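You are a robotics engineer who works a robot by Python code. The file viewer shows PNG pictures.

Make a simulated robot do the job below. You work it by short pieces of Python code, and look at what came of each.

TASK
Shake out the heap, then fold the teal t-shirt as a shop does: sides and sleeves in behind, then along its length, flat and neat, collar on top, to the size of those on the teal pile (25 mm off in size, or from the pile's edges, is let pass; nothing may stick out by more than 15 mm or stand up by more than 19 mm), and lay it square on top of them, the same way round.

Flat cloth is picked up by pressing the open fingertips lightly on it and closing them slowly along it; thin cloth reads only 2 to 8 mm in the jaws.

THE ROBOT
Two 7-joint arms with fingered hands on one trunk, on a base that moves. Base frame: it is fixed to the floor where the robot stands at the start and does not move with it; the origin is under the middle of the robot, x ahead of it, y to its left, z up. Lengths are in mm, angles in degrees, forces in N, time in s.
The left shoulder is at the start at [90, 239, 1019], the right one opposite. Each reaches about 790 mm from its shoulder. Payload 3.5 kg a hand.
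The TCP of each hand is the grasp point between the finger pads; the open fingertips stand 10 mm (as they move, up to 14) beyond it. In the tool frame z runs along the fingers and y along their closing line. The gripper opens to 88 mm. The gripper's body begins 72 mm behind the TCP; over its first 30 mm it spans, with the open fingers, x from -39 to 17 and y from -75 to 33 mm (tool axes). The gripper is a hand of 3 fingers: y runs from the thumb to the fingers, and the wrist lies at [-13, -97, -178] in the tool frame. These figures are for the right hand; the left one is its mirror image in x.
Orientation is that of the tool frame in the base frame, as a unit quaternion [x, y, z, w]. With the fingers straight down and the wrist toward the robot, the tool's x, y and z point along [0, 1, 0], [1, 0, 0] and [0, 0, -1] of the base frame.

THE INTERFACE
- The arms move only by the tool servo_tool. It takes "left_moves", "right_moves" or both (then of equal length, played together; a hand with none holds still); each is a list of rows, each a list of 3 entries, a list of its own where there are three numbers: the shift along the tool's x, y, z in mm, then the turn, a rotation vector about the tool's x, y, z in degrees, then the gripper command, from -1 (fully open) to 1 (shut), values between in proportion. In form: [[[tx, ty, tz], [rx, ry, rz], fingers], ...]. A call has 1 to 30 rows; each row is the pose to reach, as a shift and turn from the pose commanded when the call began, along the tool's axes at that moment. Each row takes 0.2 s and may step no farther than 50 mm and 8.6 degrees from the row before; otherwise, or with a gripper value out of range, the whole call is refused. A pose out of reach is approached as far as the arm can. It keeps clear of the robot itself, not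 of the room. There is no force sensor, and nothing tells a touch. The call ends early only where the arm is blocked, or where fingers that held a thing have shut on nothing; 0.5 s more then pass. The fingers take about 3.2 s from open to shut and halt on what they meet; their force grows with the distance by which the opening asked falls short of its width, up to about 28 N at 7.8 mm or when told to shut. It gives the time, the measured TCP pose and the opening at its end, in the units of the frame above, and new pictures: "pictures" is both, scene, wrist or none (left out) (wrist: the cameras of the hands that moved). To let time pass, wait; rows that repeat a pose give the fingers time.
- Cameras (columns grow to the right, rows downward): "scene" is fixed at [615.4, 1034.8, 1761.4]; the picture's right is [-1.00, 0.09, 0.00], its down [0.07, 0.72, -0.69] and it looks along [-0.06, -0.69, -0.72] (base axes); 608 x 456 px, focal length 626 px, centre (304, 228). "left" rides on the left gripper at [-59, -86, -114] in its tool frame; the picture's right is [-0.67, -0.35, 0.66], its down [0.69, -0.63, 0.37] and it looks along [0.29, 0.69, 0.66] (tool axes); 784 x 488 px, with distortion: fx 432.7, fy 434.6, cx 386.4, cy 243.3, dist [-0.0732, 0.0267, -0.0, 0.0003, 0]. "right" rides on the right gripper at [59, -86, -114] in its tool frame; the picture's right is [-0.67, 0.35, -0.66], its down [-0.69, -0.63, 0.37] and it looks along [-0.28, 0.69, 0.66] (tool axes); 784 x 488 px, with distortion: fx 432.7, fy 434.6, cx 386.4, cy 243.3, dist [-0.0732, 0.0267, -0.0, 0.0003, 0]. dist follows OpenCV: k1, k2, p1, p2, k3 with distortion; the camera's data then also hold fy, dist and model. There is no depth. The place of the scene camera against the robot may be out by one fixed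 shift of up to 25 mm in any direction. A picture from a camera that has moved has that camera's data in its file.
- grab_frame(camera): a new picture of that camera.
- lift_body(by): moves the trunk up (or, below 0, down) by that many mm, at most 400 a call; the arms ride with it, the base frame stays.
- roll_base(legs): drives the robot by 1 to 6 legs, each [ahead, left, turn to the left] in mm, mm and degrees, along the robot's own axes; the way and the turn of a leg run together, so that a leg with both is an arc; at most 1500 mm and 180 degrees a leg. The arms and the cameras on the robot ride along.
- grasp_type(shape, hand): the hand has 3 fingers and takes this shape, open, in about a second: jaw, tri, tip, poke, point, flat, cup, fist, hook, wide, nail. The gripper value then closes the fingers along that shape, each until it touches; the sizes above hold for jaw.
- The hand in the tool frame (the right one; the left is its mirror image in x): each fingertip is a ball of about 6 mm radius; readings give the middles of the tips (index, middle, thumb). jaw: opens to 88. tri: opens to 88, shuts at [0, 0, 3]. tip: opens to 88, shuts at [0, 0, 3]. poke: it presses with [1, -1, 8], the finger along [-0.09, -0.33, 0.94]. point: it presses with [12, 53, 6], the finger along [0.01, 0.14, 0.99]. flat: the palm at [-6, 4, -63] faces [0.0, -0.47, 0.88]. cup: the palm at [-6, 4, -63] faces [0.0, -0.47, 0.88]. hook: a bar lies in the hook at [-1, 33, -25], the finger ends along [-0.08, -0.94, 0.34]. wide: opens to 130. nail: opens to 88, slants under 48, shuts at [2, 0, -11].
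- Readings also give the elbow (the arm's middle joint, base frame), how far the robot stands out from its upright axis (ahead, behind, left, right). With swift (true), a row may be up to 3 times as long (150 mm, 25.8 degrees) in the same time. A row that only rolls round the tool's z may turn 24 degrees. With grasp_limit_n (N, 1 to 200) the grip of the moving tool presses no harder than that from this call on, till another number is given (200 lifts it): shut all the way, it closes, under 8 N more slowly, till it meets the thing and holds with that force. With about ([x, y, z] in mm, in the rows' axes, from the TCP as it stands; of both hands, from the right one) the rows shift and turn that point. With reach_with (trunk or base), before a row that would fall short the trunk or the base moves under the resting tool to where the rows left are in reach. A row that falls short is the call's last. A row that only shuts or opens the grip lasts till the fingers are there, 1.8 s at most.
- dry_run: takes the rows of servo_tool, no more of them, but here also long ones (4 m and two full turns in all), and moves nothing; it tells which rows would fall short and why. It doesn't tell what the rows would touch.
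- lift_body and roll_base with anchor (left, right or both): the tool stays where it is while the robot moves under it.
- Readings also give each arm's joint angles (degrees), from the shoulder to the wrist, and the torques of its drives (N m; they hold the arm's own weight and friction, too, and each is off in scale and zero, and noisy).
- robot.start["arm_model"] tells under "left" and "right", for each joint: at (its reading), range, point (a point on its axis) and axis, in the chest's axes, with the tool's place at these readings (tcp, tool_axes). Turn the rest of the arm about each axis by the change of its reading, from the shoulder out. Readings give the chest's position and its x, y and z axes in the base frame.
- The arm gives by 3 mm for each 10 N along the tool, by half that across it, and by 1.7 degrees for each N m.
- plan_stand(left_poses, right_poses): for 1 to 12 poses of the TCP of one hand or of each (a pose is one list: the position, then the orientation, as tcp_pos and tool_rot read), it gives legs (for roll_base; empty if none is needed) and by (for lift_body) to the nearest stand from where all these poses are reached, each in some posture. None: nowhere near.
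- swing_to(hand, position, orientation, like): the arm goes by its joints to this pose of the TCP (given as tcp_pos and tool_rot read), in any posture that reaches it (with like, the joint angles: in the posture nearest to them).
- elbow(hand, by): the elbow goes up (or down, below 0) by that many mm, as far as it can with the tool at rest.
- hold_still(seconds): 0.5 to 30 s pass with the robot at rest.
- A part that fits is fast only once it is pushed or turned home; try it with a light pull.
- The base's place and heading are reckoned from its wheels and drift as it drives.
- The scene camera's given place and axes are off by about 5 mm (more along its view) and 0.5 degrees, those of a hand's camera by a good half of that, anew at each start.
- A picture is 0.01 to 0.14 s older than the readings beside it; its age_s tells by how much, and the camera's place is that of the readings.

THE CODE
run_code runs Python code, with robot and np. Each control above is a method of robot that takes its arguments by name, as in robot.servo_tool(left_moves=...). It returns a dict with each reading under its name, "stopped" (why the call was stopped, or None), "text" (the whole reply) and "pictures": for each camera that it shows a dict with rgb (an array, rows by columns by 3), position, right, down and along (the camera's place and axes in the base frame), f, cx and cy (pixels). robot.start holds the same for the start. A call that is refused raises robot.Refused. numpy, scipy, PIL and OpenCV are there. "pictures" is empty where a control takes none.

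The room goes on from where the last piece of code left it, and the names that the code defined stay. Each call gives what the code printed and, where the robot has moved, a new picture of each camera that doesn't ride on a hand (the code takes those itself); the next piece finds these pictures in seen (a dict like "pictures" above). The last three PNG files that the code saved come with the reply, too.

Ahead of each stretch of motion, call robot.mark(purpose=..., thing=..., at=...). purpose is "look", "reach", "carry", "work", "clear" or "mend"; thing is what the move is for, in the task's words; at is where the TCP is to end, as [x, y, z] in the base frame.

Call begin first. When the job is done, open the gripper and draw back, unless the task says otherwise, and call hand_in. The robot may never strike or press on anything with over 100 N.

Request:
begin()

```text
The code runs in /workdir/runs/start0.
clock: 0.0
left_tcp_pos: [349.8, 417.9, 1017.1]
left_tool_rot: [0.707, 0.707, -0.001, 0.001]
left_gripper_width: 87.6
left_shape: jaw
left_fingertips: [[-4.6, 48.5, 2.2], [9.3, 50.3, 3.0], [-0.3, -49.9, 0.8]]
left_joint angles: [-36.0, 81.7, 92.2, 128.9, 134.0, -105.9, 61.0]
left_joint torques: [0.04, 5.38, 4.9, -2.72, -0.03, 0.21, 0.06]
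left_elbow: [32.0, 535.0, 1043.0]
right_tcp_pos: [405.0, 5.6, 1058.3]
right_tool_rot: [0.707, 0.707, -0.001, 0.0]
right_gripper_width: 87.6
right_shape: jaw
right_fingertips: [[5.3, 49.4, 1.9], [-9.0, 50.5, 2.7], [0.1, -50.0, 0.8]]
right_joint angles: [146.5, 49.7, -76.7, 119.0, -119.1, 112.1, -115.1]
right_joint torques: [6.22, 2.55, 3.56, -2.79, -0.45, -0.1, 0.04]
right_elbow: [335.0, -294.0, 1245.0]
trunk travel left (down, up): [-112.0, 343.0]
robot x, y, heading: [2.0, -0.1, -0.1]
stands out: [470.0, 240.0, 610.0, 350.0]
chest position: [64.7, 1.5, 1023.1]
chest axes: [[0.952, -0.0005, -0.306], [0.0, 1.0, -0.0015], [0.306, 0.0014, 0.952]]
at 0 s; pictures: scene
```

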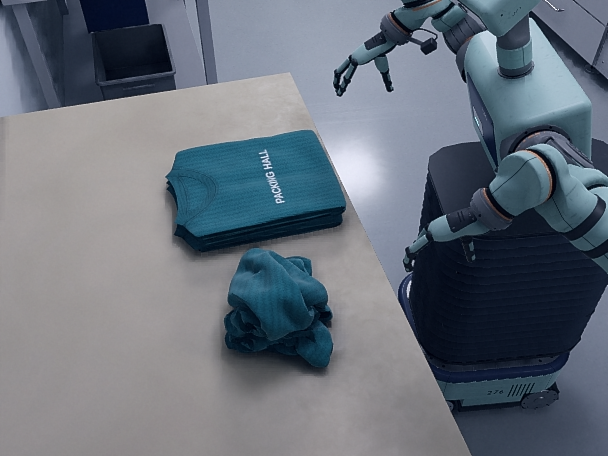

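```python
import numpy as np, cv2
from PIL import Image
print(robot.start.keys())
print(robot.start['arm_model'])
P={}
for c in ['scene','left','right']:
    r=robot.grab_frame(camera=c)
    p=r['pictures'][c]; P[c]=p
    print(c,{k:v for k,v in p.items() if k!='rgb'})
Image.fromarray(P['scene']['rgb']).resize((1520,1140),Image.LANCZOS).save('s.png')
Image.fromarray(P['left']['rgb']).save('l.png')
Image.fromarray(P['right']['rgb']).save('r.png')
```

```text
dict_keys(['stopped', 'text', 'clock', 'left_tcp_pos', 'left_tool_rot', 'left_gripper_width', 'left_shape', 'left_fingertips', 'left_joint angles', 'left_joint torques', 'left_elbow', 'right_tcp_pos', 'right_tool_rot', 'right_gripper_width', 'right_shape', 'right_fingertips', 'right_joint angles', 'right_joint torques', 'right_elbow', 'trunk travel left (down, up)', 'robot x, y, heading', 'stands out', 'chest position', 'chest axes', 'pictures', 'arm_model'])
{'left': {'at': [-36.05, 81.69, 92.18, 128.94, 133.95, -105.9, 60.96], 'range': [[-66.0, 170.0], [-23.0, 147.0], [-147.0, 147.0], [2.0, 144.0], [-164.0, 164.0], [-164.0, 164.0], [-172.0, 172.0]], 'point': [[36.5, 171.5, 0.7], [24.8, 237.8, 4.4], [1.9, 324.9, -1.5], [-37.2, 533.8, 9.2], [16.1, 516.8, 87.2], [122.3, 427.3, 223.2], [167.3, 427.4, 191.6]], 'axis': [[0.0013, -0.9549, -0.2969], [0.8101, 0.1751, -0.5595], [0.2536, -0.9651, 0.0652], [0.8296, 0.1824, -0.5277], [-0.5462, 0.4604, -0.6997], [-0.8438, -0.4209, -0.3331], [-0.8187, -0.0015, 0.5742]], 'slides': [False, False, False, False, False, False, False], 'tcp': [269.3, 414.9, 83.9], 'tool_axes': [[-0.0011, 1.0, 0.001], [0.9513, 0.0007, 0.3083], [0.3083, 0.0013, -0.9513]]}, 'right': {'at': [146.46, 49.71, -76.66, 119.0, -119.08, 112.12, -115.13], 'range': [[-66.0, 170.0], [-23.0, 147.0], [-147.0, 147.0],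 [2.0, 144.0], [-164.0, 164.0], [-164.0, 164.0], [-172.0, 172.0]], 'point': [[36.7, -174.5, 0.2], [47.6, -231.2, 35.1], [89.5, -258.9, 110.2], [189.9, -296.1, 294.0], [190.1, -201.0, 306.1], [162.6, -10.5, 278.3], [207.6, -10.5, 246.7]], 'axis': [[-0.0005, -0.9558, 0.2942], [0.8352, -0.1621, -0.5255], [0.4635, -0.3068, 0.8313], [-0.881, -0.0586, 0.4695], [-0.1413, 0.9796, -0.1429], [-0.0417, 0.3692, -0.9284], [0.8182, 0.0014, -0.5749]], 'slides': [False, False, False, False, False, False, False], 'tcp': [309.4, 2.4, 138.9], 'tool_axes': [[-0.0006, 1.0, 0.0015], [0.9516, 0.0001, 0.3075], [0.3075, 0.0017, -0.9516]]}}
scene {'position': array([ 615.4, 1034.8, 1761.4]), 'right': array([-0.9956,  0.0936,  0.    ]), 'down': array([ 0.0675,  0.7178, -0.693 ]), 'along': array([-0.0649, -0.6899, -0.721 ]), 'f': 626.4, 'cx': 304.0, 'cy': 228.0, 'age_s': 0.027}
left {'position': array([ 265. ,  360.3, 1132. ]), 'right': array([-0.3488, -0.6705, -0.6548]), 'down': array([-0.6305,  0.6848, -0.3654]), 'along': array([ 0.6933,  0.2854, -0.6617]), 'f': 432.7, 'cx': 386.4, 'cy': 243.3, 'fy': 434.6, 'dist': array([-0.0732,  0.0267, -0.    ,  0.0003,  0.    ]), 'model': 'radial', 'age_s': 0.04}
right {'position': array([ 320. ,   64.1, 1171.8]), 'right': array([ 0.3502, -0.6699,  0.6546]), 'down': array([-0.6303, -0.6856, -0.3643]), 'along': array([ 0.6929, -0.285 , -0.6623]), 'f': 432.7, 'cx': 386.4, 'cy': 243.3, 'fy': 434.6, 'dist': array([-0.0732,  0.0267, -0.    ,  0.0003,  0.    ]), 'model': 'radial', 'age_s': 0.029}
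at 0 s; pictures: s.png, l.png, r.png
```

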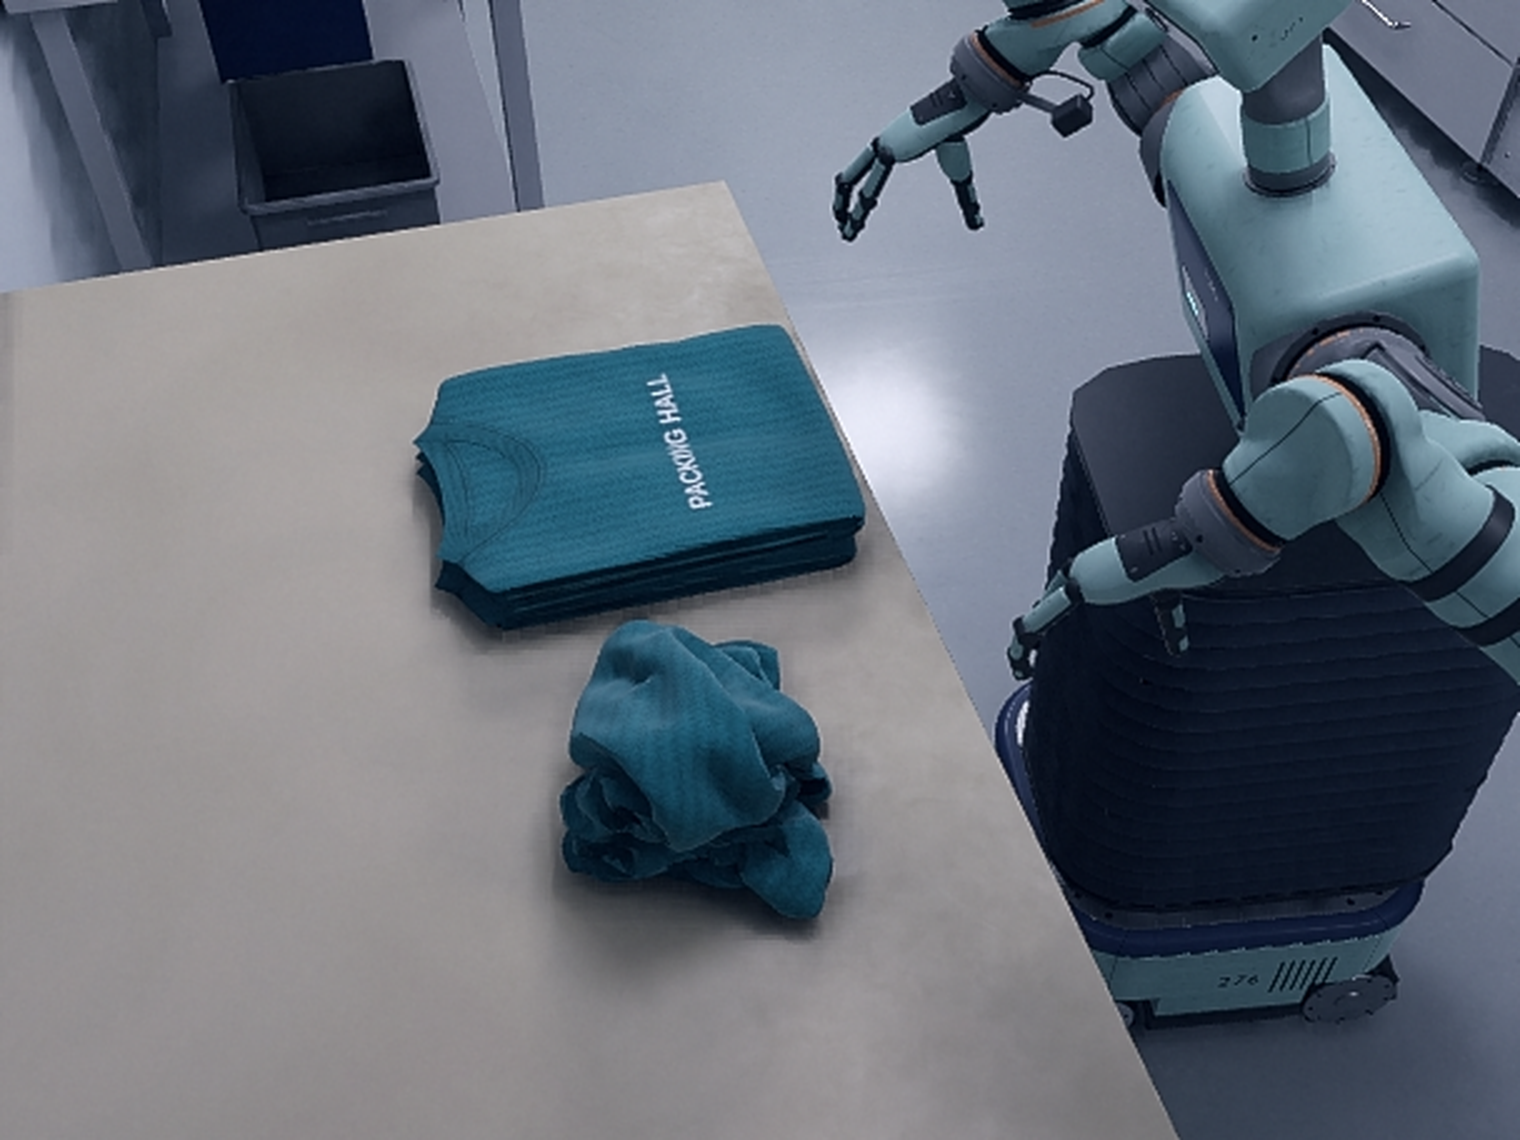

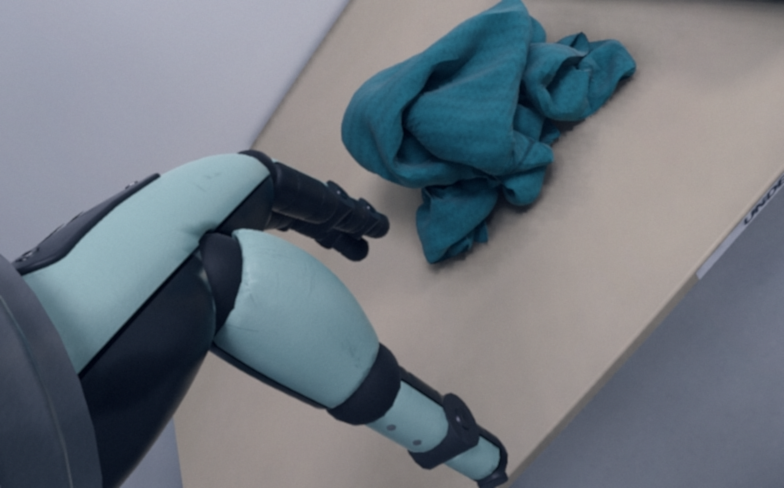

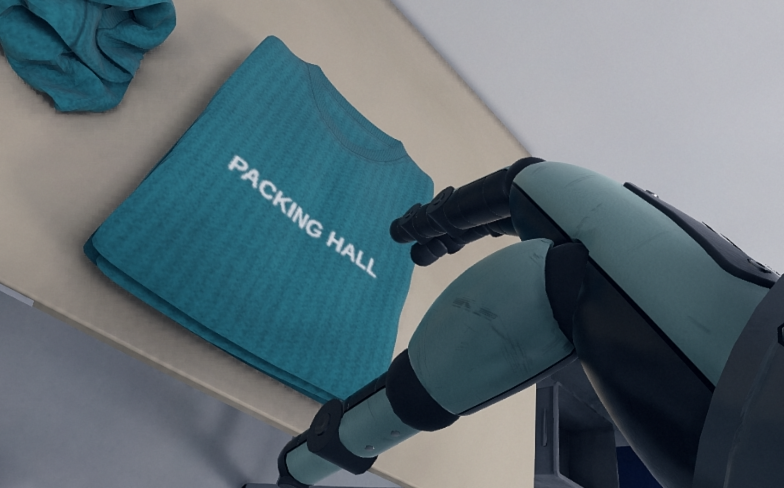

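```python
from scipy.spatial.transform import Rotation as Rot
def ray(p,u,v):
    if 'dist' in p:
        K=np.array([[p['f'],0,p['cx']],[0,p['fy'],p['cy']],[0,0,1]])
        x,y=cv2.undistortPoints(np.array([[[u,v]]],float),K,np.array(p['dist']))[0,0]
    else:
        x,y=(u-p['cx'])/p['f'],(v-p['cy'])/p['f']
    d=p['along']+x*p['right']+y*p['down']
    return np.array(p['position'],float),d/np.linalg.norm(d)
def onz(p,u,v,z):
    o,d=ray(p,u,v); return o+d*(z-o[2])/d[2]
def tri(*obs):
    A=np.zeros((3,3));b=np.zeros(3);rs=[]
    for p,u,v in obs:
        o,d=ray(p,u,v);M=np.eye(3)-np.outer(d,d);A+=M;b+=M@o;rs.append((o,M))
    x=np.linalg.solve(A,b)
    return x.round(1),[round(float(np.linalg.norm(M@(x-o))),1) for o,M in rs]
def proj(p,X):
    X=np.atleast_2d(np.array(X,float))-p['position']
    x=X@p['right']/(X@p['along']);y=X@p['down']/(X@p['along'])
    if 'dist' in p:
        k1,k2,p1,p2,k3=p['dist'];r2=x*x+y*y;f=1+k1*r2+k2*r2*r2
        x,y=x*f+2*p1*x*y+p2*(r2+2*x*x),y*f+p1*(r2+2*y*y)+2*p2*x*y
        return np.c_[p['f']*x+p['cx'],p['fy']*y+p['cy']]
    return np.c_[p['f']*x+p['cx'],p['f']*y+p['cy']]
def crop(p,box,s,name,grid=20):
    x0,y0,x1,y1=box
    im=cv2.resize(p['rgb'][y0:y1,x0:x1],None,fx=s,fy=s,interpolation=cv2.INTER_CUBIC)
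    im=np.ascontiguousarray(im)
    if grid:
        for x in range((x0+grid-1)//grid*grid,x1,grid):
            X=int((x-x0+.5)*s);cv2.line(im,(X,0),(X,8),(255,255,0),1);cv2.putText(im,str(x),(X-12,20),0,.4,(255,255,0),1)
        for y in range((y0+grid-1)//grid*grid,y1,grid):
            Y=int((y-y0+.5)*s);cv2.line(im,(0,Y),(8,Y),(255,255,0),1);cv2.putText(im,str(y),(10,Y+4),0,.4,(255,255,0),1)
    Image.fromarray(im).save(name)
crop(P['scene'],(150,110,370,270),6,'s.png')
crop(P['right'],(60,20,460,430),3,'r.png')
S=P['scene'];Rr=P['right'];L=P['left']
print(tri((S,705/2.5,507/2.5),(Rr,228,168)))
print(tri((S,665/2.5,375/2.5),(Rr,376,278)))
print(tri((S,414/2.5,441/2.5),(Rr,402,142)))
print(tri((S,437/2.5,556/2.5),(Rr,318,65)))
print(tri((S,492/2.5,590/2.5),(Rr,273,36)))
```

```text
(array([572.2,  94.8, 858.2]), [0.9, 0.9])
(array([597.2, -77.3, 862.4]), [0.2, 0.2])
(array([820.8, -23.6, 847.6]), [0.7, 0.7])
(array([793.9, 120.5, 847.6]), [0.4, 0.4])
(array([747.5, 172.4, 859.3]), [1.0, 1.0])
at 0 s; pictures: s.png, r.png
```

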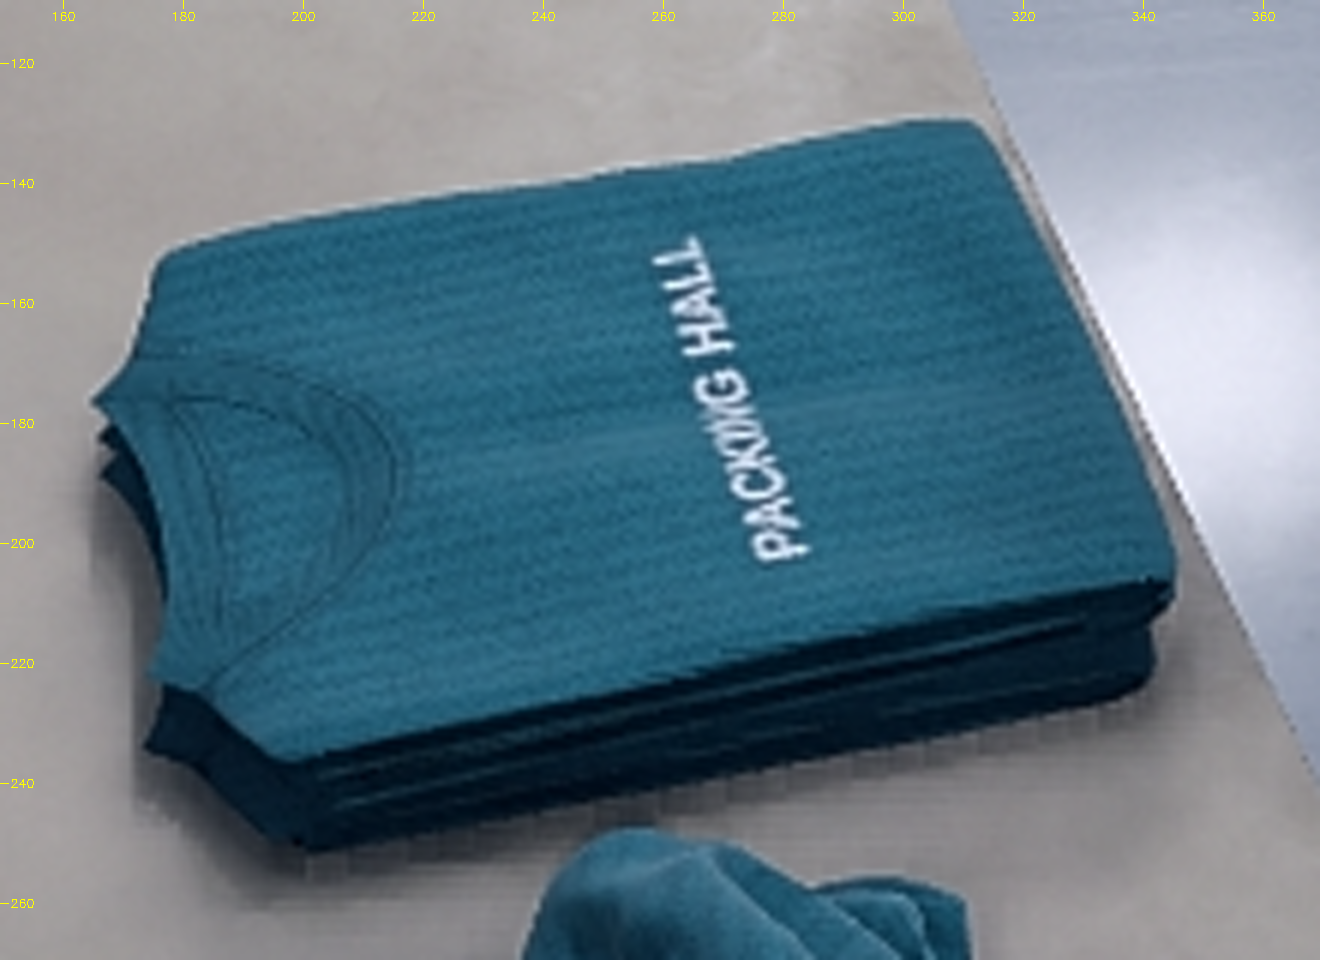

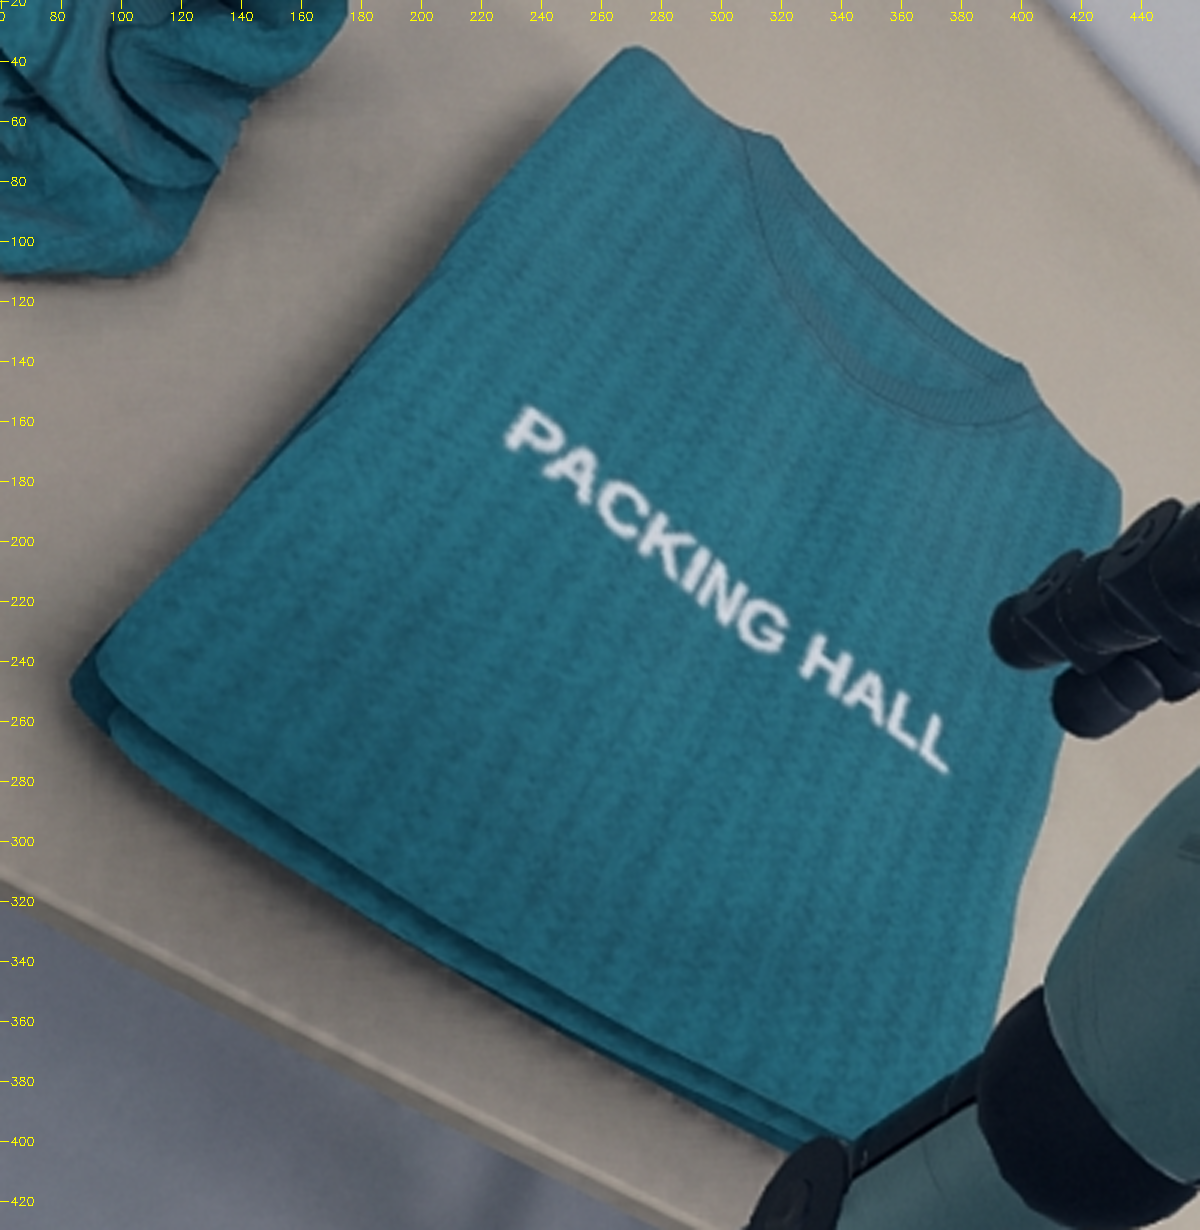

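```python
st=robot.start
def pose(r,h): return np.array(r[h+'_tcp_pos'],float),Rot.from_quat(r[h+'_tool_rot'])
im=cv2.resize(S['rgb'],None,fx=4,fy=4,interpolation=cv2.INTER_CUBIC)
for h in ['left','right']:
    p,R=pose(st,h)
    tips=p+R.apply(np.array(st[h+'_fingertips']))
    uv=proj(S,tips);print(h,tips.round(),uv.round(1))
    for u,v in uv: cv2.circle(im,(int((u+.5)*4),int((v+.5)*4)),3,(255,0,0),-1)
    print(proj(P[h],tips).round())
Image.fromarray(im[150:1150,1250:2050]).save('s.png')
for z in [780,790,800,810,820]:
    print(z)
    print(' S front',onz(S,289.6,72.4,z).round(),onz(S,472,455,z).round(),' S side',onz(S,0,117,z).round())
    print(' R front',onz(Rr,60,313,z).round(),onz(Rr,280,428,z).round(),'far',onz(Rr,390,0,z).round(),onz(Rr,530,155,z).round(),'side',onz(Rr,536,400,z).round(),onz(Rr,535,480,z).round())
    print(' L front',onz(L,783,172,z).round(),onz(L,520,465,z).round(),'far',onz(L,352,0,z).round(),onz(L,252,145,z).round(),'side',onz(L,175,420,z).round(),onz(L,182,485,z).round())
```

```text
left [[ 398.  413. 1015.]
 [ 400.  427. 1014.]
 [ 300.  418. 1016.]] [[404.9 264.1]
 [405.5 271.3]
 [467.3 261.1]]
[[374. 232.]
 [353. 252.]
 [478. 460.]]
right [[ 454.   11. 1056.]
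 [ 455.   -3. 1056.]
 [ 355.    6. 1058.]] [[337.   96.5]
 [335.4  92.7]
 [386.7  91.7]]
[[403. 229.]
 [424. 251.]
 [301. 461.]]
780
 S front [ 510. -521.  780.] [305. 626. 780.]  S side [1282. -380.  780.]
 R front [420. 104. 780.] [ 453. -101.  780.] far [1243.  153.  780.] [1321. -329.  780.] side [ 725. -471.  780.] [ 606. -494.  780.]
 L front [399. 224. 780.] [349. 504. 780.] far [1219.  315.  780.] [1160.  681.  780.] side [ 704. 1019.  780.] [ 585. 1003.  780.]
790
 S front [ 511. -506.  790.] [308. 630. 790.]  S side [1275. -366.  790.]
 R front [417. 103. 790.] [449. -97. 790.] far [1219.  150.  790.] [1295. -319.  790.] side [ 715. -457.  790.] [ 599. -480.  790.]
 L front [395. 228. 790.] [347. 499. 790.] far [1192.  316.  790.] [1134.  672.  790.] side [ 691. 1000.  790.] [576. 985. 790.]
800
 S front [ 512. -490.  800.] [311. 635. 800.]  S side [1268. -351.  800.]
 R front [414. 102. 800.] [446. -92. 800.] far [1196.  148.  800.] [1269. -309.  800.] side [ 704. -443.  800.] [ 591. -466.  800.]
 L front [391. 232. 800.] [345. 495. 800.] far [1165.  317.  800.] [1109.  663.  800.] side [679. 981. 800.] [566. 966. 800.]
810
 S front [ 514. -474.  810.] [314. 639. 810.]  S side [1262. -337.  810.]
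 R front [412. 101. 810.] [442. -88. 810.] far [1172.  146.  810.] [1244. -299.  810.] side [ 694. -430.  810.] [ 584. -451.  810.]
 L front [388. 236. 810.] [342. 491. 810.] far [1138.  318.  810.] [1083.  654.  810.] side [666. 962. 810.] [557. 948. 810.]
820
 S front [ 515. -458.  820.] [318. 643. 820.]  S side [1255. -323.  820.]
 R front [409. 100. 820.] [439. -84. 820.] far [1149.  144.  820.] [1218. -289.  820.] side [ 684. -416.  820.] [ 577. -437.  820.]
 L front [384. 239. 820.] [340. 487. 820.] far [1111.  320.  820.] [1058.  645.  820.] side [654. 944. 820.] [548. 930. 820.]
at 0 s; pictures: s.png
```

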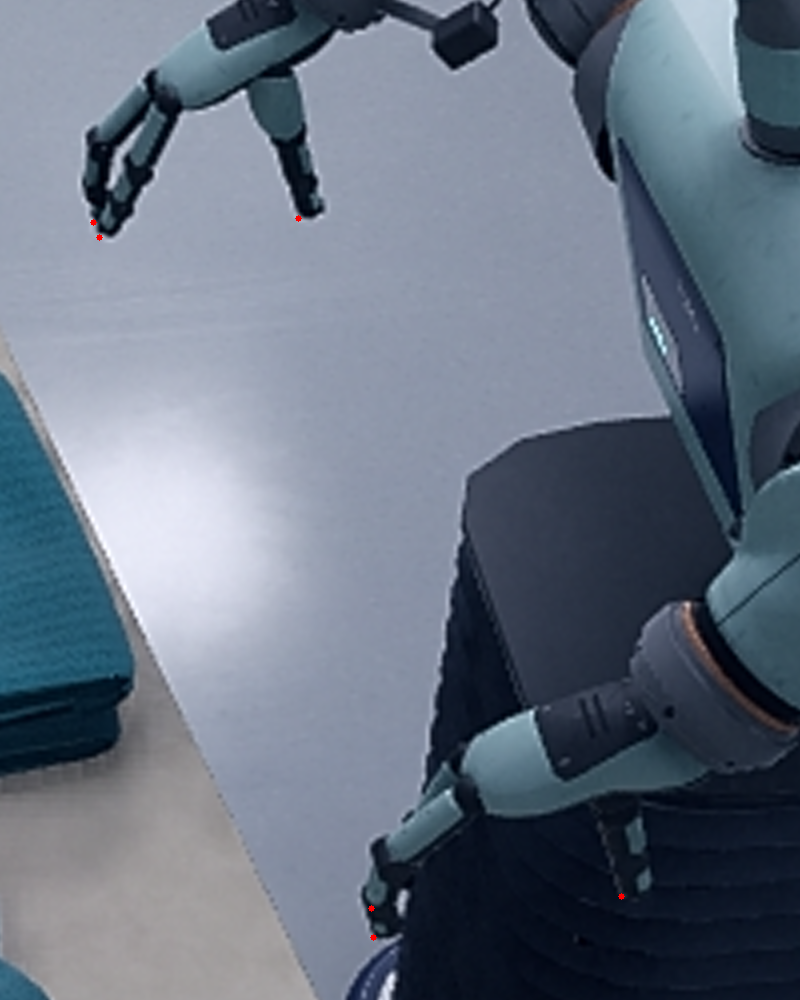

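```python
TH=np.radians(10.1);nA=np.array([np.cos(TH),np.sin(TH),0]);nB=np.array([-np.sin(TH),np.cos(TH),0]);ZT=802.
def W(a,b,z): return (a+425)*nA+b*nB+np.array([0,0,z])
def T(p): p=np.array(p,float);return np.stack([p@nA-425,p@nB,p[...,2]],-1)
def fixS(p):
    q=dict(p);q['cx']=p['cx']+2.5;q['cy']=p['cy']-2.5;return q
def top(p,z,name=None,ar=(-150,800),br=(-350,900),s=1.0,grid=100,gain=1.0):
    A,B=np.meshgrid(np.arange(ar[1],ar[0],-1/s),np.arange(br[1],br[0],-1/s),indexing='ij')
    X=(A[...,None]+425)*nA+B[...,None]*nB+np.array([0,0,z])
    uv=proj(p,X.reshape(-1,3)); dd=(X.reshape(-1,3)-p['position']); dz=dd@p['along']
    uv[(dz<0.55*np.linalg.norm(dd,axis=1))]=-10
    uv=uv.reshape(A.shape+(2,)).astype(np.float32)
    im=cv2.remap(p['rgb'],uv[...,0],uv[...,1],cv2.INTER_CUBIC)
    im=np.clip(im*gain,0,255).astype(np.uint8)
    if grid:
        ov=im.copy()
        for a in range(-1000,1000,grid):
            Y=int((ar[1]-a)*s);cv2.line(ov,(0,Y),(9999,Y),(255,255,0),1)
        for b in range(-1000,1200,grid):
            Xx=int((br[1]-b)*s);cv2.line(ov,(Xx,0),(Xx,9999),(255,255,0),1)
        im=cv2.addWeighted(im,.78,ov,.22,0)
        for a in range(-1000,1000,grid): cv2.putText(im,str(a),(2,int((ar[1]-a)*s)-2),0,.45,(255,255,0),1)
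        for b in range(-1000,1200,grid): cv2.putText(im,str(b),(int((br[1]-b)*s)+2,12),0,.45,(255,255,0),1)
    if name: Image.fromarray(im).save(name)
    return im
S=fixS(P['scene'])
top(S,ZT,'a.png')
a=top(S,858,None,(-20,450),(-280,150),1.6,50);b=top(Rr,858,None,(-20,450),(-280,150),1.6,50)
Image.fromarray(np.hstack([a,b])).save('b.png')
def zoom(p,box,s,g=1.6):
    x0,y0,x1,y1=box
    return np.clip(cv2.resize(p['rgb'][y0:y1,x0:x1],None,fx=s,fy=s,interpolation=cv2.INTER_CUBIC)*g,0,255).astype(np.uint8)
c=np.zeros((1300,1500,3),np.uint8)
z=zoom(L,(335,0,645,275),3);c[:z.shape[0],:z.shape[1]]=z
z=zoom(Rr,(0,0,190,118),4);c[826:826+z.shape[0],:z.shape[1]]=z
z=zoom(S,(218,240,338,375),4.7);c[:z.shape[0],935:935+z.shape[1]]=z
Image.fromarray(c).save('c.png')
```

```text
at 0 s; pictures: a.png, b.png, c.png
```

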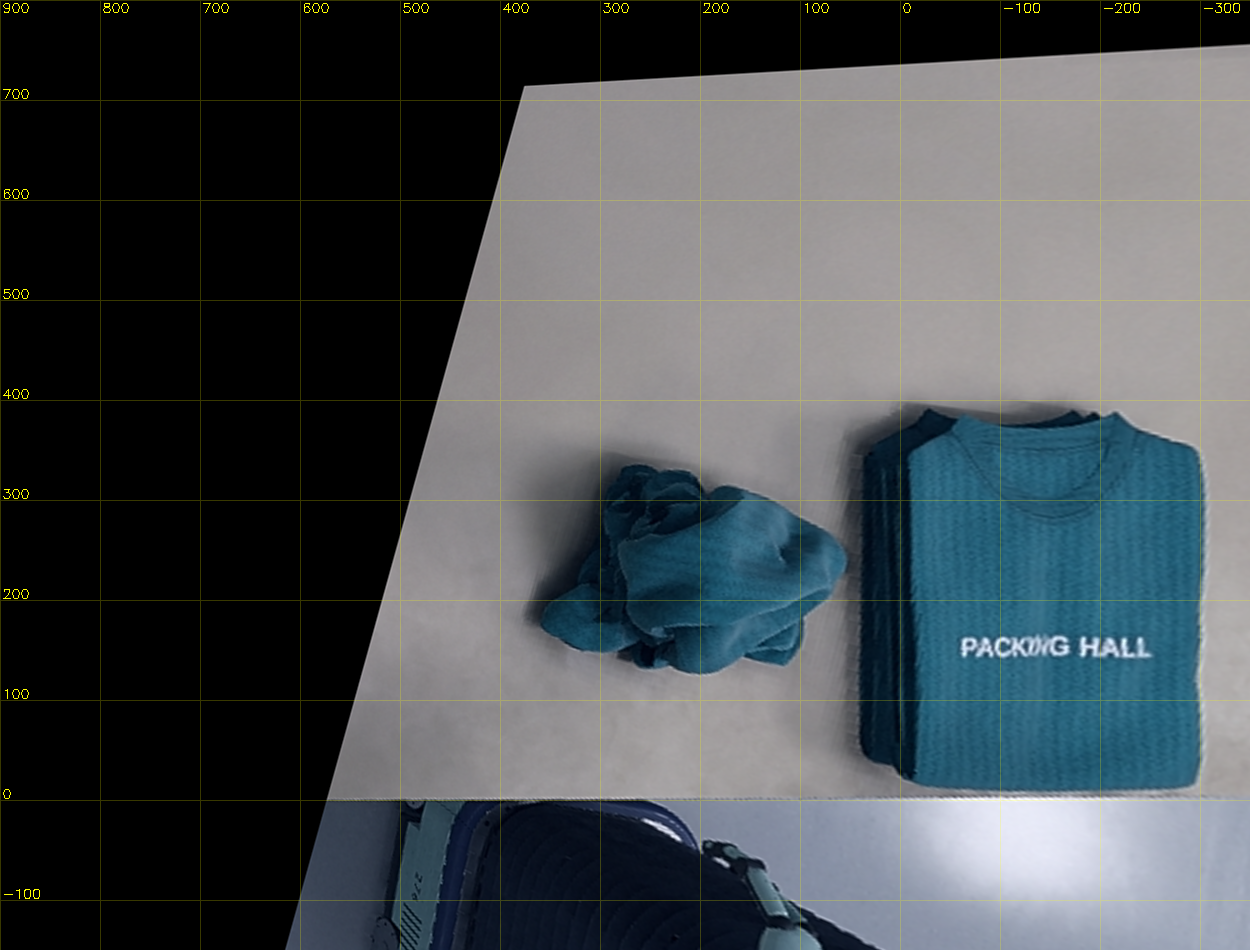

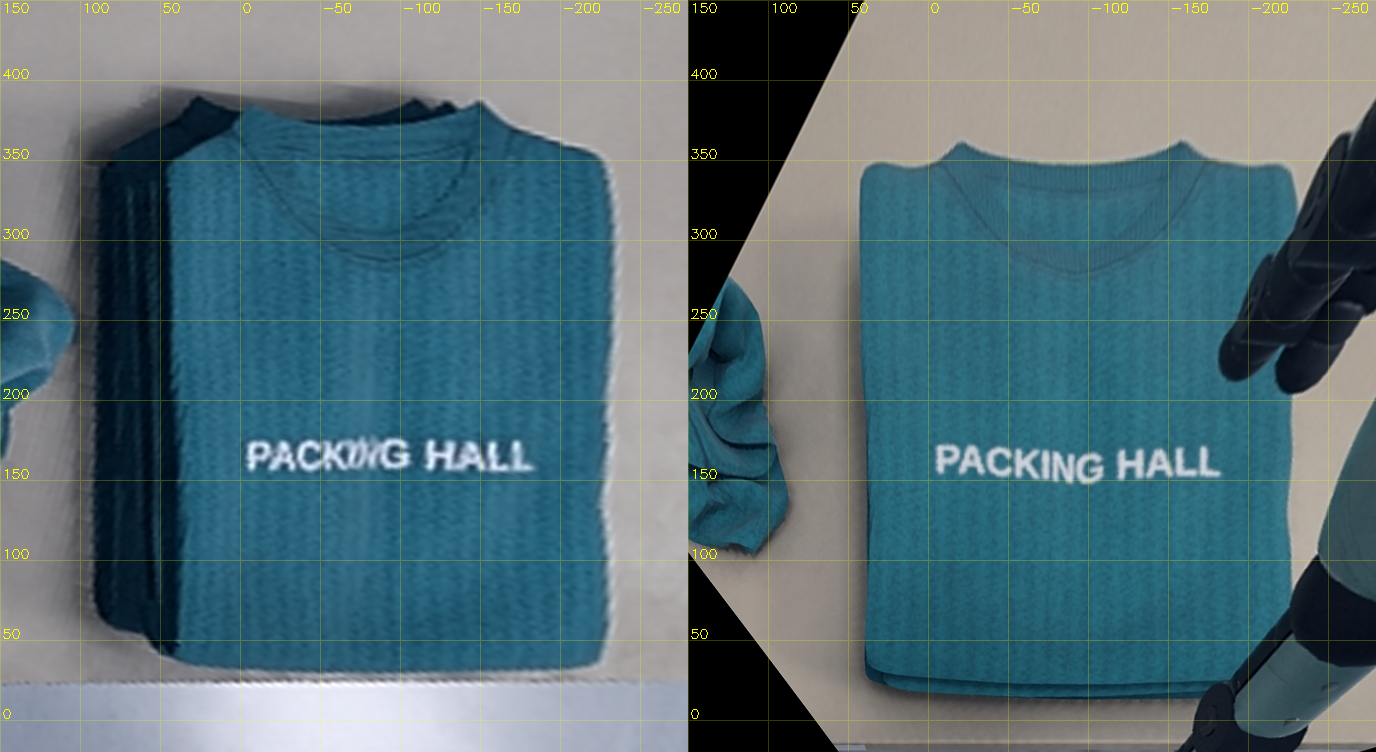

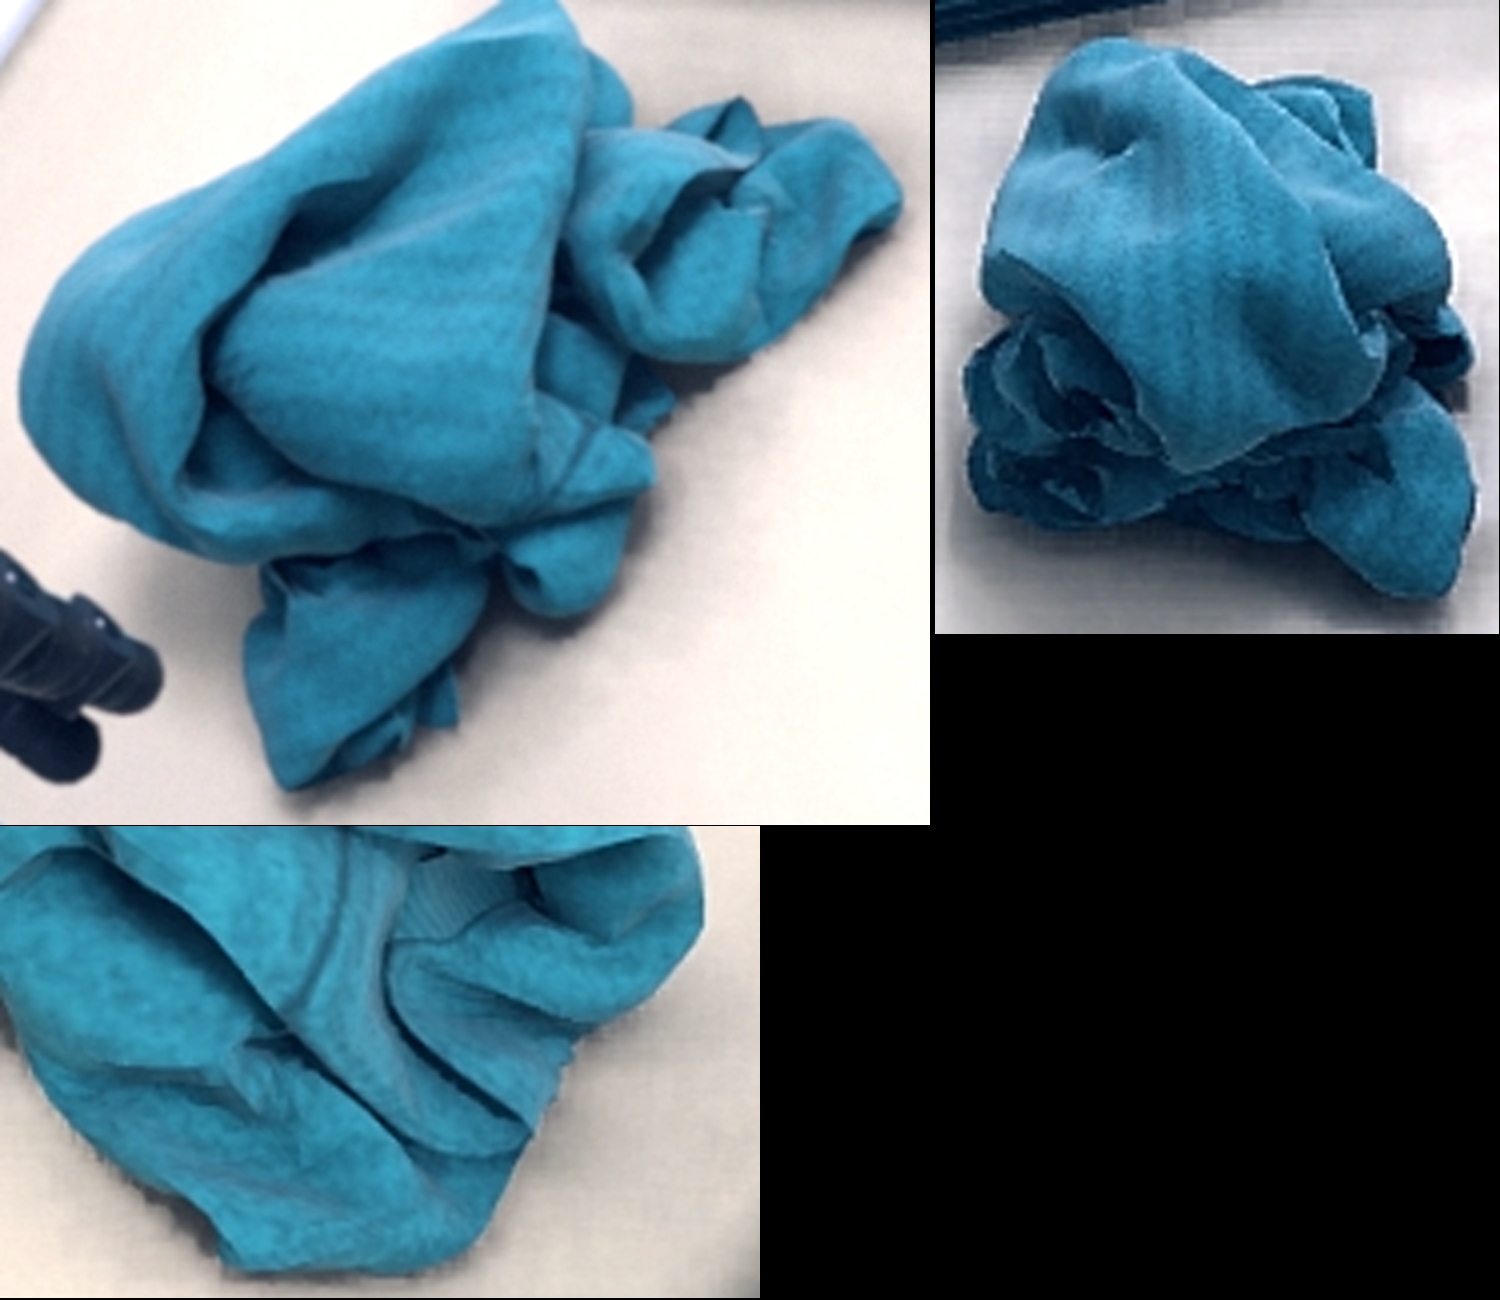

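```python
crop(S,(380,120,608,430),4,'s.png')
for z in [550,600,650,700,750]:
    print(z,[onz(S,u,v,z).round()[:2].tolist() for u,v in [(429,157),(440,148),(428,170),(445,228),(458,238)]])
for z in [150,200,250,300]:
    print(z,[onz(S,u,v,z).round()[:2].tolist() for u,v in [(398,290),(410,273),(440,378),(560,368)]])
def Rd(yaw=0,pitch=0,roll=0):
    # table frame: fingers down, y along +a; yaw about z, pitch>0 tips the fingers forward (along tool y)
    R0=Rot.from_matrix(np.array([[0,1,0],[1,0,0],[0,0,-1]]).T)
    return Rot.from_euler('z',np.degrees(TH)+yaw,degrees=True)*Rot.from_euler('y',-pitch,degrees=True)*Rot.from_euler('x',roll,degrees=True)*R0
def P7(p,R): return list(map(float,p))+list(map(float,R.as_quat()))
for a in [300,400,500,600,700]:
  for pit in [0,25]:
    r=robot.plan_stand(left_poses=[P7(W(a,200,ZT+8),Rd(0,pit))],right_poses=[P7(W(a,-200,ZT+8),Rd(0,pit))])
    print(a,pit,r if not isinstance(r,dict) else r['text'])
```

```text
550 [[114.0, -374.0], [71.0, -412.0], [131.0, -316.0], [139.0, -80.0], [114.0, -42.0]]
600 [[135.0, -315.0], [94.0, -352.0], [151.0, -260.0], [158.0, -34.0], [134.0, 3.0]]
650 [[156.0, -257.0], [116.0, -293.0], [171.0, -204.0], [178.0, 12.0], [155.0, 47.0]]
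700 [[176.0, -199.0], [138.0, -233.0], [191.0, -148.0], [198.0, 58.0], [176.0, 92.0]]
750 [[197.0, -141.0], [161.0, -173.0], [211.0, -93.0], [217.0, 104.0], [197.0, 136.0]]
150 [[202.0, -190.0], [148.0, -257.0], [143.0, 138.0], [-214.0, 138.0]]
200 [[215.0, -152.0], [163.0, -217.0], [158.0, 166.0], [-189.0, 166.0]]
250 [[227.0, -114.0], [177.0, -177.0], [173.0, 194.0], [-163.0, 194.0]]
300 [[240.0, -76.0], [192.0, -137.0], [187.0, 221.0], [-137.0, 222.0]]
300 0 legs: [[75.0, 75.0, 0.0]]
by: 0.0
300 25 legs: []
by: -100.0
400 0 legs: [[150.0, 0.0, 0.0]]
by: -100.0
400 25 legs: [[75.0, 0.0, 0.0]]
by: -100.0
500 0 legs: [[300.0, 0.0, 0.0]]
by: 0.0
500 25 legs: [[150.0, 75.0, 0.0]]
by: -100.0
600 0 legs: [[300.0, 150.0, 0.0]]
by: 0.0
600 25 legs: [[300.0, 150.0, 0.0]]
by: 0.0
700 0 legs: None
by: None
700 25 legs: None
by: None
at 0 s; pictures: scene, s.png
```

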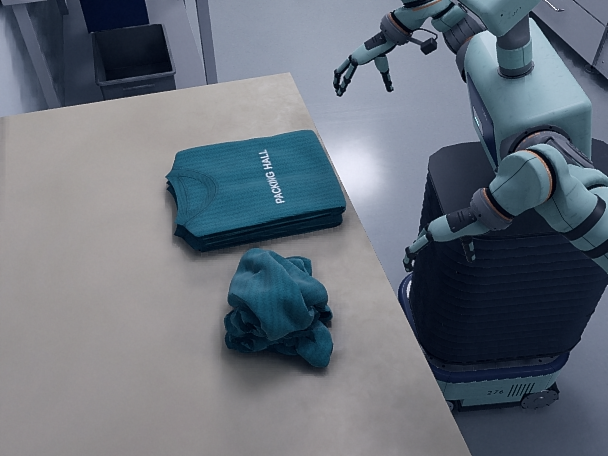

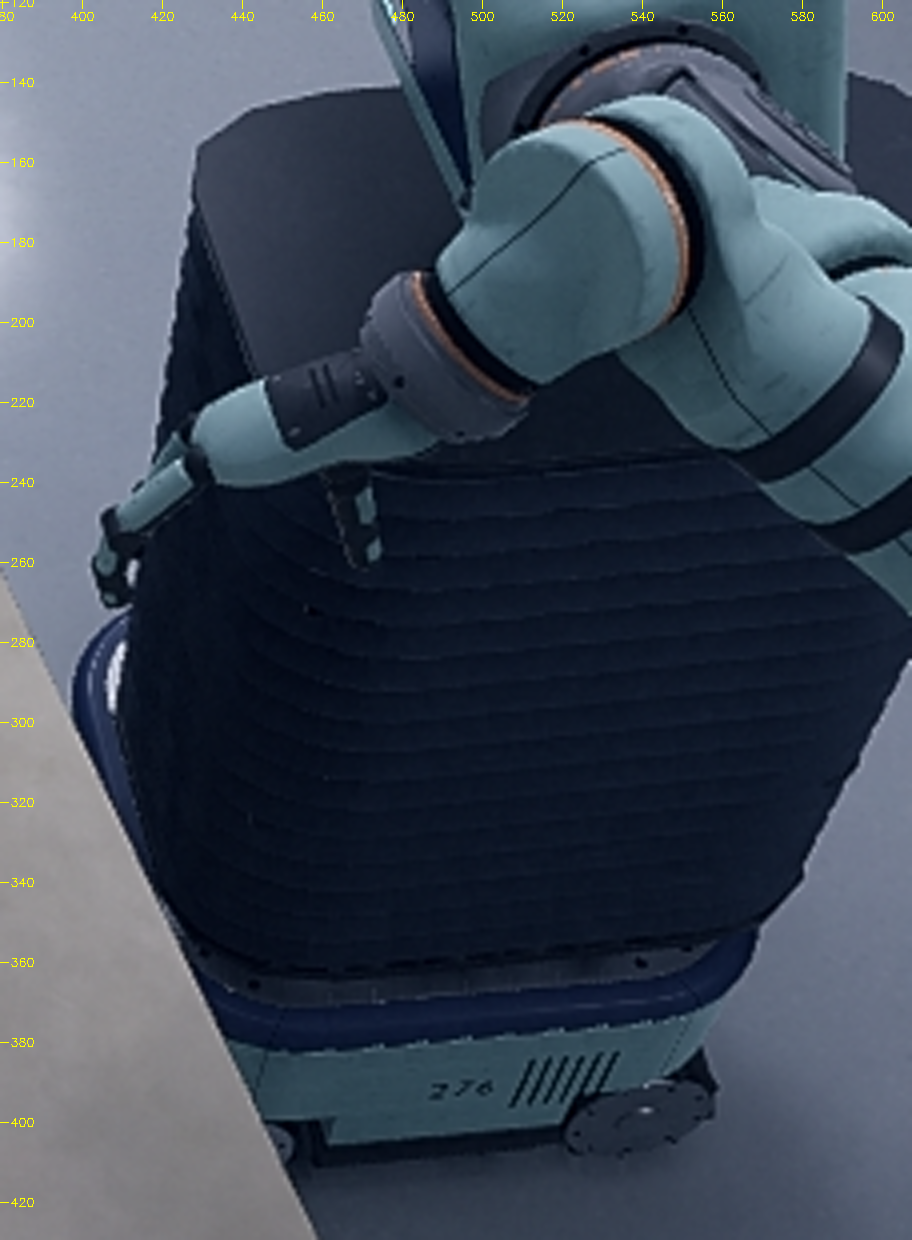

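```python
from scipy.spatial.transform import Slerp
from scipy.interpolate import PchipInterpolator
last=dict(robot.start); cmd={}; grip={'left':-1.,'right':-1.}
def sync(r):
    global last
    last=r
    for h in ['left','right']: cmd[h]=pose(r,h)
sync(robot.start)
def show(r=None):
    r=r or last
    print('stopped',r['stopped'],'t',r['clock'],'base',r['robot x, y, heading'],'trunk',r['trunk travel left (down, up)'],'chest',r['chest position'])
    for h in ['left','right']:
        p,R=pose(r,h)
        print(h,'T',T(p).round(1),'dcmd',(p-cmd[h][0]).round(1),'dR',round(np.degrees((cmd[h][1].inv()*R).magnitude()),1),'w',r[h+'_gripper_width'],'elbowT',T(r[h+'_elbow']).round(),'q',np.round(r[h+'_joint angles']).tolist())
def drive(a,b,hd=0,anchor=None):
    x,y,h=last['robot x, y, heading'];tg=W(a,b,0)
    dth=np.degrees(TH)+hd-h; th=np.radians(dth)
    d=Rot.from_euler('z',-(h+dth/2),degrees=True).apply(tg-np.array([x,y,0]))
    k=1 if abs(th)<1e-4 else (th/2)/np.sin(th/2)
    kw={'anchor':anchor} if anchor else {}
    r=robot.roll_base(legs=[[float(d[0]*k),float(d[1]*k),float(dth)]],**kw);sync(r);show(r);return r
def shots(*cs):
    out=[]
    for c in cs:
        p=robot.grab_frame(camera=c)['pictures'][c]
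        out.append(fixS(p) if c=='scene' else p)
    return out
def save(im,n): Image.fromarray(im).save(n)
robot.mark(purpose='reach',thing='teal t-shirt',at=W(190,140,1000).tolist())
r=drive(-270,230)
print(T(np.r_[r['robot x, y, heading'][:2],0]))
S1,L1,R1=shots('scene','left','right')
save(np.vstack([L1['rgb'],R1['rgb']]),'a.png')
```

```text
stopped None t 2.5 base [113.3, 253.4, 10.0] trunk [-112.0, 343.0] chest [176.4, 267.9, 1023.2]
left T [  80.4  649.3 1017.5] dcmd [0. 0. 0.] dR 0.0 w 87.6 elbowT [-237.  767. 1043.] q [-36.0, 82.0, 92.0, 129.0, 134.0, -106.0, 61.0]
right T [ 135.9  236.7 1058.6] dcmd [0. 0. 0.] dR 0.0 w 87.6 elbowT [  67.  -63. 1245.] q [146.0, 50.0, -77.0, 119.0, -119.0, 112.0, -115.0]
[-269.01786132  229.60405574    0.        ]
at 3 s; pictures: scene, a.png
```

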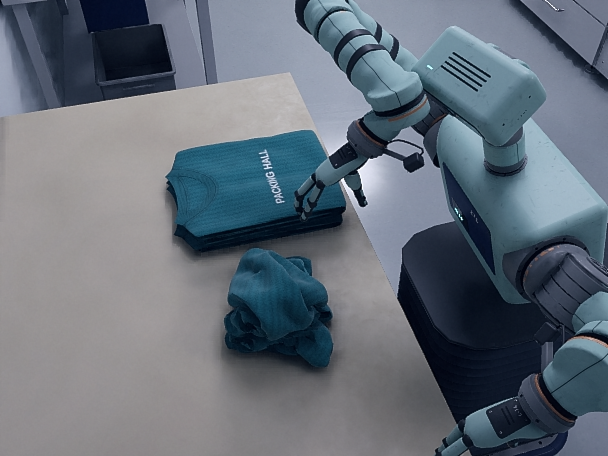

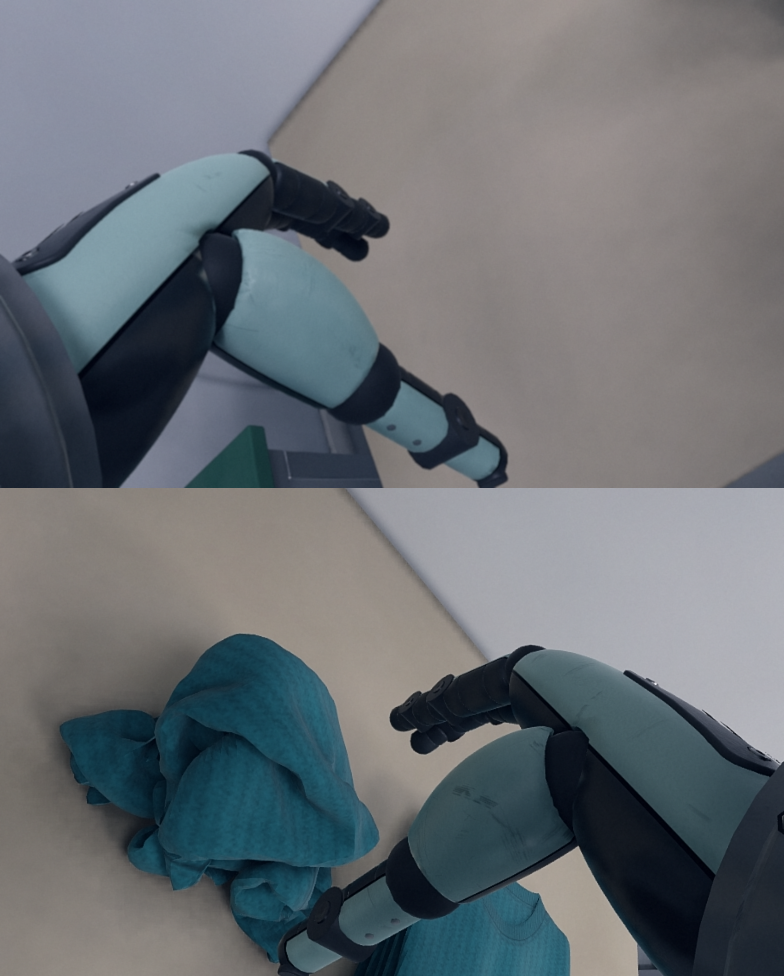

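```python
def path(h,wps,n_each):
    # wps: list of (T-position or None, Rot or None, grip or None); n_each: rows per leg
    ps=[cmd[h][0]];Rs=[cmd[h][1]];gs=[grip[h]]
    for p,R,g in wps:
        ps.append(ps[-1] if p is None else W(*p));Rs.append(Rs[-1] if R is None else R);gs.append(gs[-1] if g is None else g)
    ts=np.r_[0,np.cumsum(n_each)];tt=np.arange(1,ts[-1]+1)
    PP=PchipInterpolator(ts,np.array(ps))(tt) if len(ts)>2 else np.array([ps[0]+(ps[1]-ps[0])*t/ts[-1] for t in tt])
    RR=Slerp(ts,Rot.concatenate(Rs))(tt);GG=np.interp(tt,ts,gs)
    return [(PP[i],RR[i],float(GG[i])) for i in range(len(tt))]
def rows(h,pts):
    p0,R0=cmd[h]
    return [[R0.inv().apply(p-p0).tolist(),np.degrees((R0.inv()*R).as_rotvec()).tolist(),float(np.clip(g,-1,1))] for p,R,g in pts]
def legs_n(h,wps,v,w):
    p,R=cmd[h];ns=[]
    for q,Q,g in wps:
        q=p if q is None else W(*q);Q=R if Q is None else Q
        ns.append(max(1,int(np.ceil(max(np.linalg.norm(q-p)/v,np.degrees((R.inv()*Q).magnitude())/w)))));p,R=q,Q
    return np.array(ns)
def plan(left=None,right=None,v=40,w=7.5,n=None,lim=49.5):
    H={h:x for h,x in [('left',left),('right',right)] if x}
    ns=np.array(n) if n is not None else np.max([legs_n(h,x,v,w) for h,x in H.items()],0)
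    while True:
        pts={h:path(h,x,ns) for h,x in H.items()};bad=set()
        for h in H:
            q=np.array([cmd[h][0]]+[x[0] for x in pts[h]]);d=np.linalg.norm(np.diff(q,axis=0),axis=1)
            for i in np.where(d>lim)[0]: bad.add(int(np.searchsorted(np.cumsum(ns),i+1)))
        if not bad: return pts
        for i in bad: ns[i]+=1
def play(pts,quiet=False,**kw):
    global last
    N=len(next(iter(pts.values())))
    for i in range(0,N,30):
        seg={h:x[i:i+30] for h,x in pts.items()}
        r=robot.servo_tool(**{h+'_moves':rows(h,x) for h,x in seg.items()},**kw);last=r
        for h,x in seg.items(): cmd[h]=(x[-1][0],x[-1][1]);grip[h]=x[-1][2]
        if r['stopped']:
            show(r);print(r['text'][:600]);sync(r);return r
    if not quiet: show(r)
    return r
def dry(pts):
    N=len(next(iter(pts.values())));idx=sorted(set(np.linspace(0,N-1,min(N,30)).round().astype(int)))
    r=robot.dry_run(**{h+'_moves':rows(h,[x[i] for i in idx]) for h,x in pts.items()});print(N,'rows:',r['text'][:900])
def go(left=None,right=None,v=40,w=7.5,n=None,**kw): return play(plan(left,right,v,w,n),**kw)
pl=plan(right=[((150,90,1000),Rd(60),None)]);dry(pl)
```

```text
8 rows: right hand would fall short: row 8 (row 8: joint 7 at its end (1 is at the shoulder); short by 18.0 mm and 9.0 degrees; another posture of the arm reaches the last pose; with reach_with the robot looks for a place from which the rows are in reach)
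right fingertips at the last pose, as now bent (base frame): [[562.0, 236.0, 999.0], [575.0, 233.0, 998.0], [533.0, 142.0, 1000.0]]
at 3 s; pictures: scene
```

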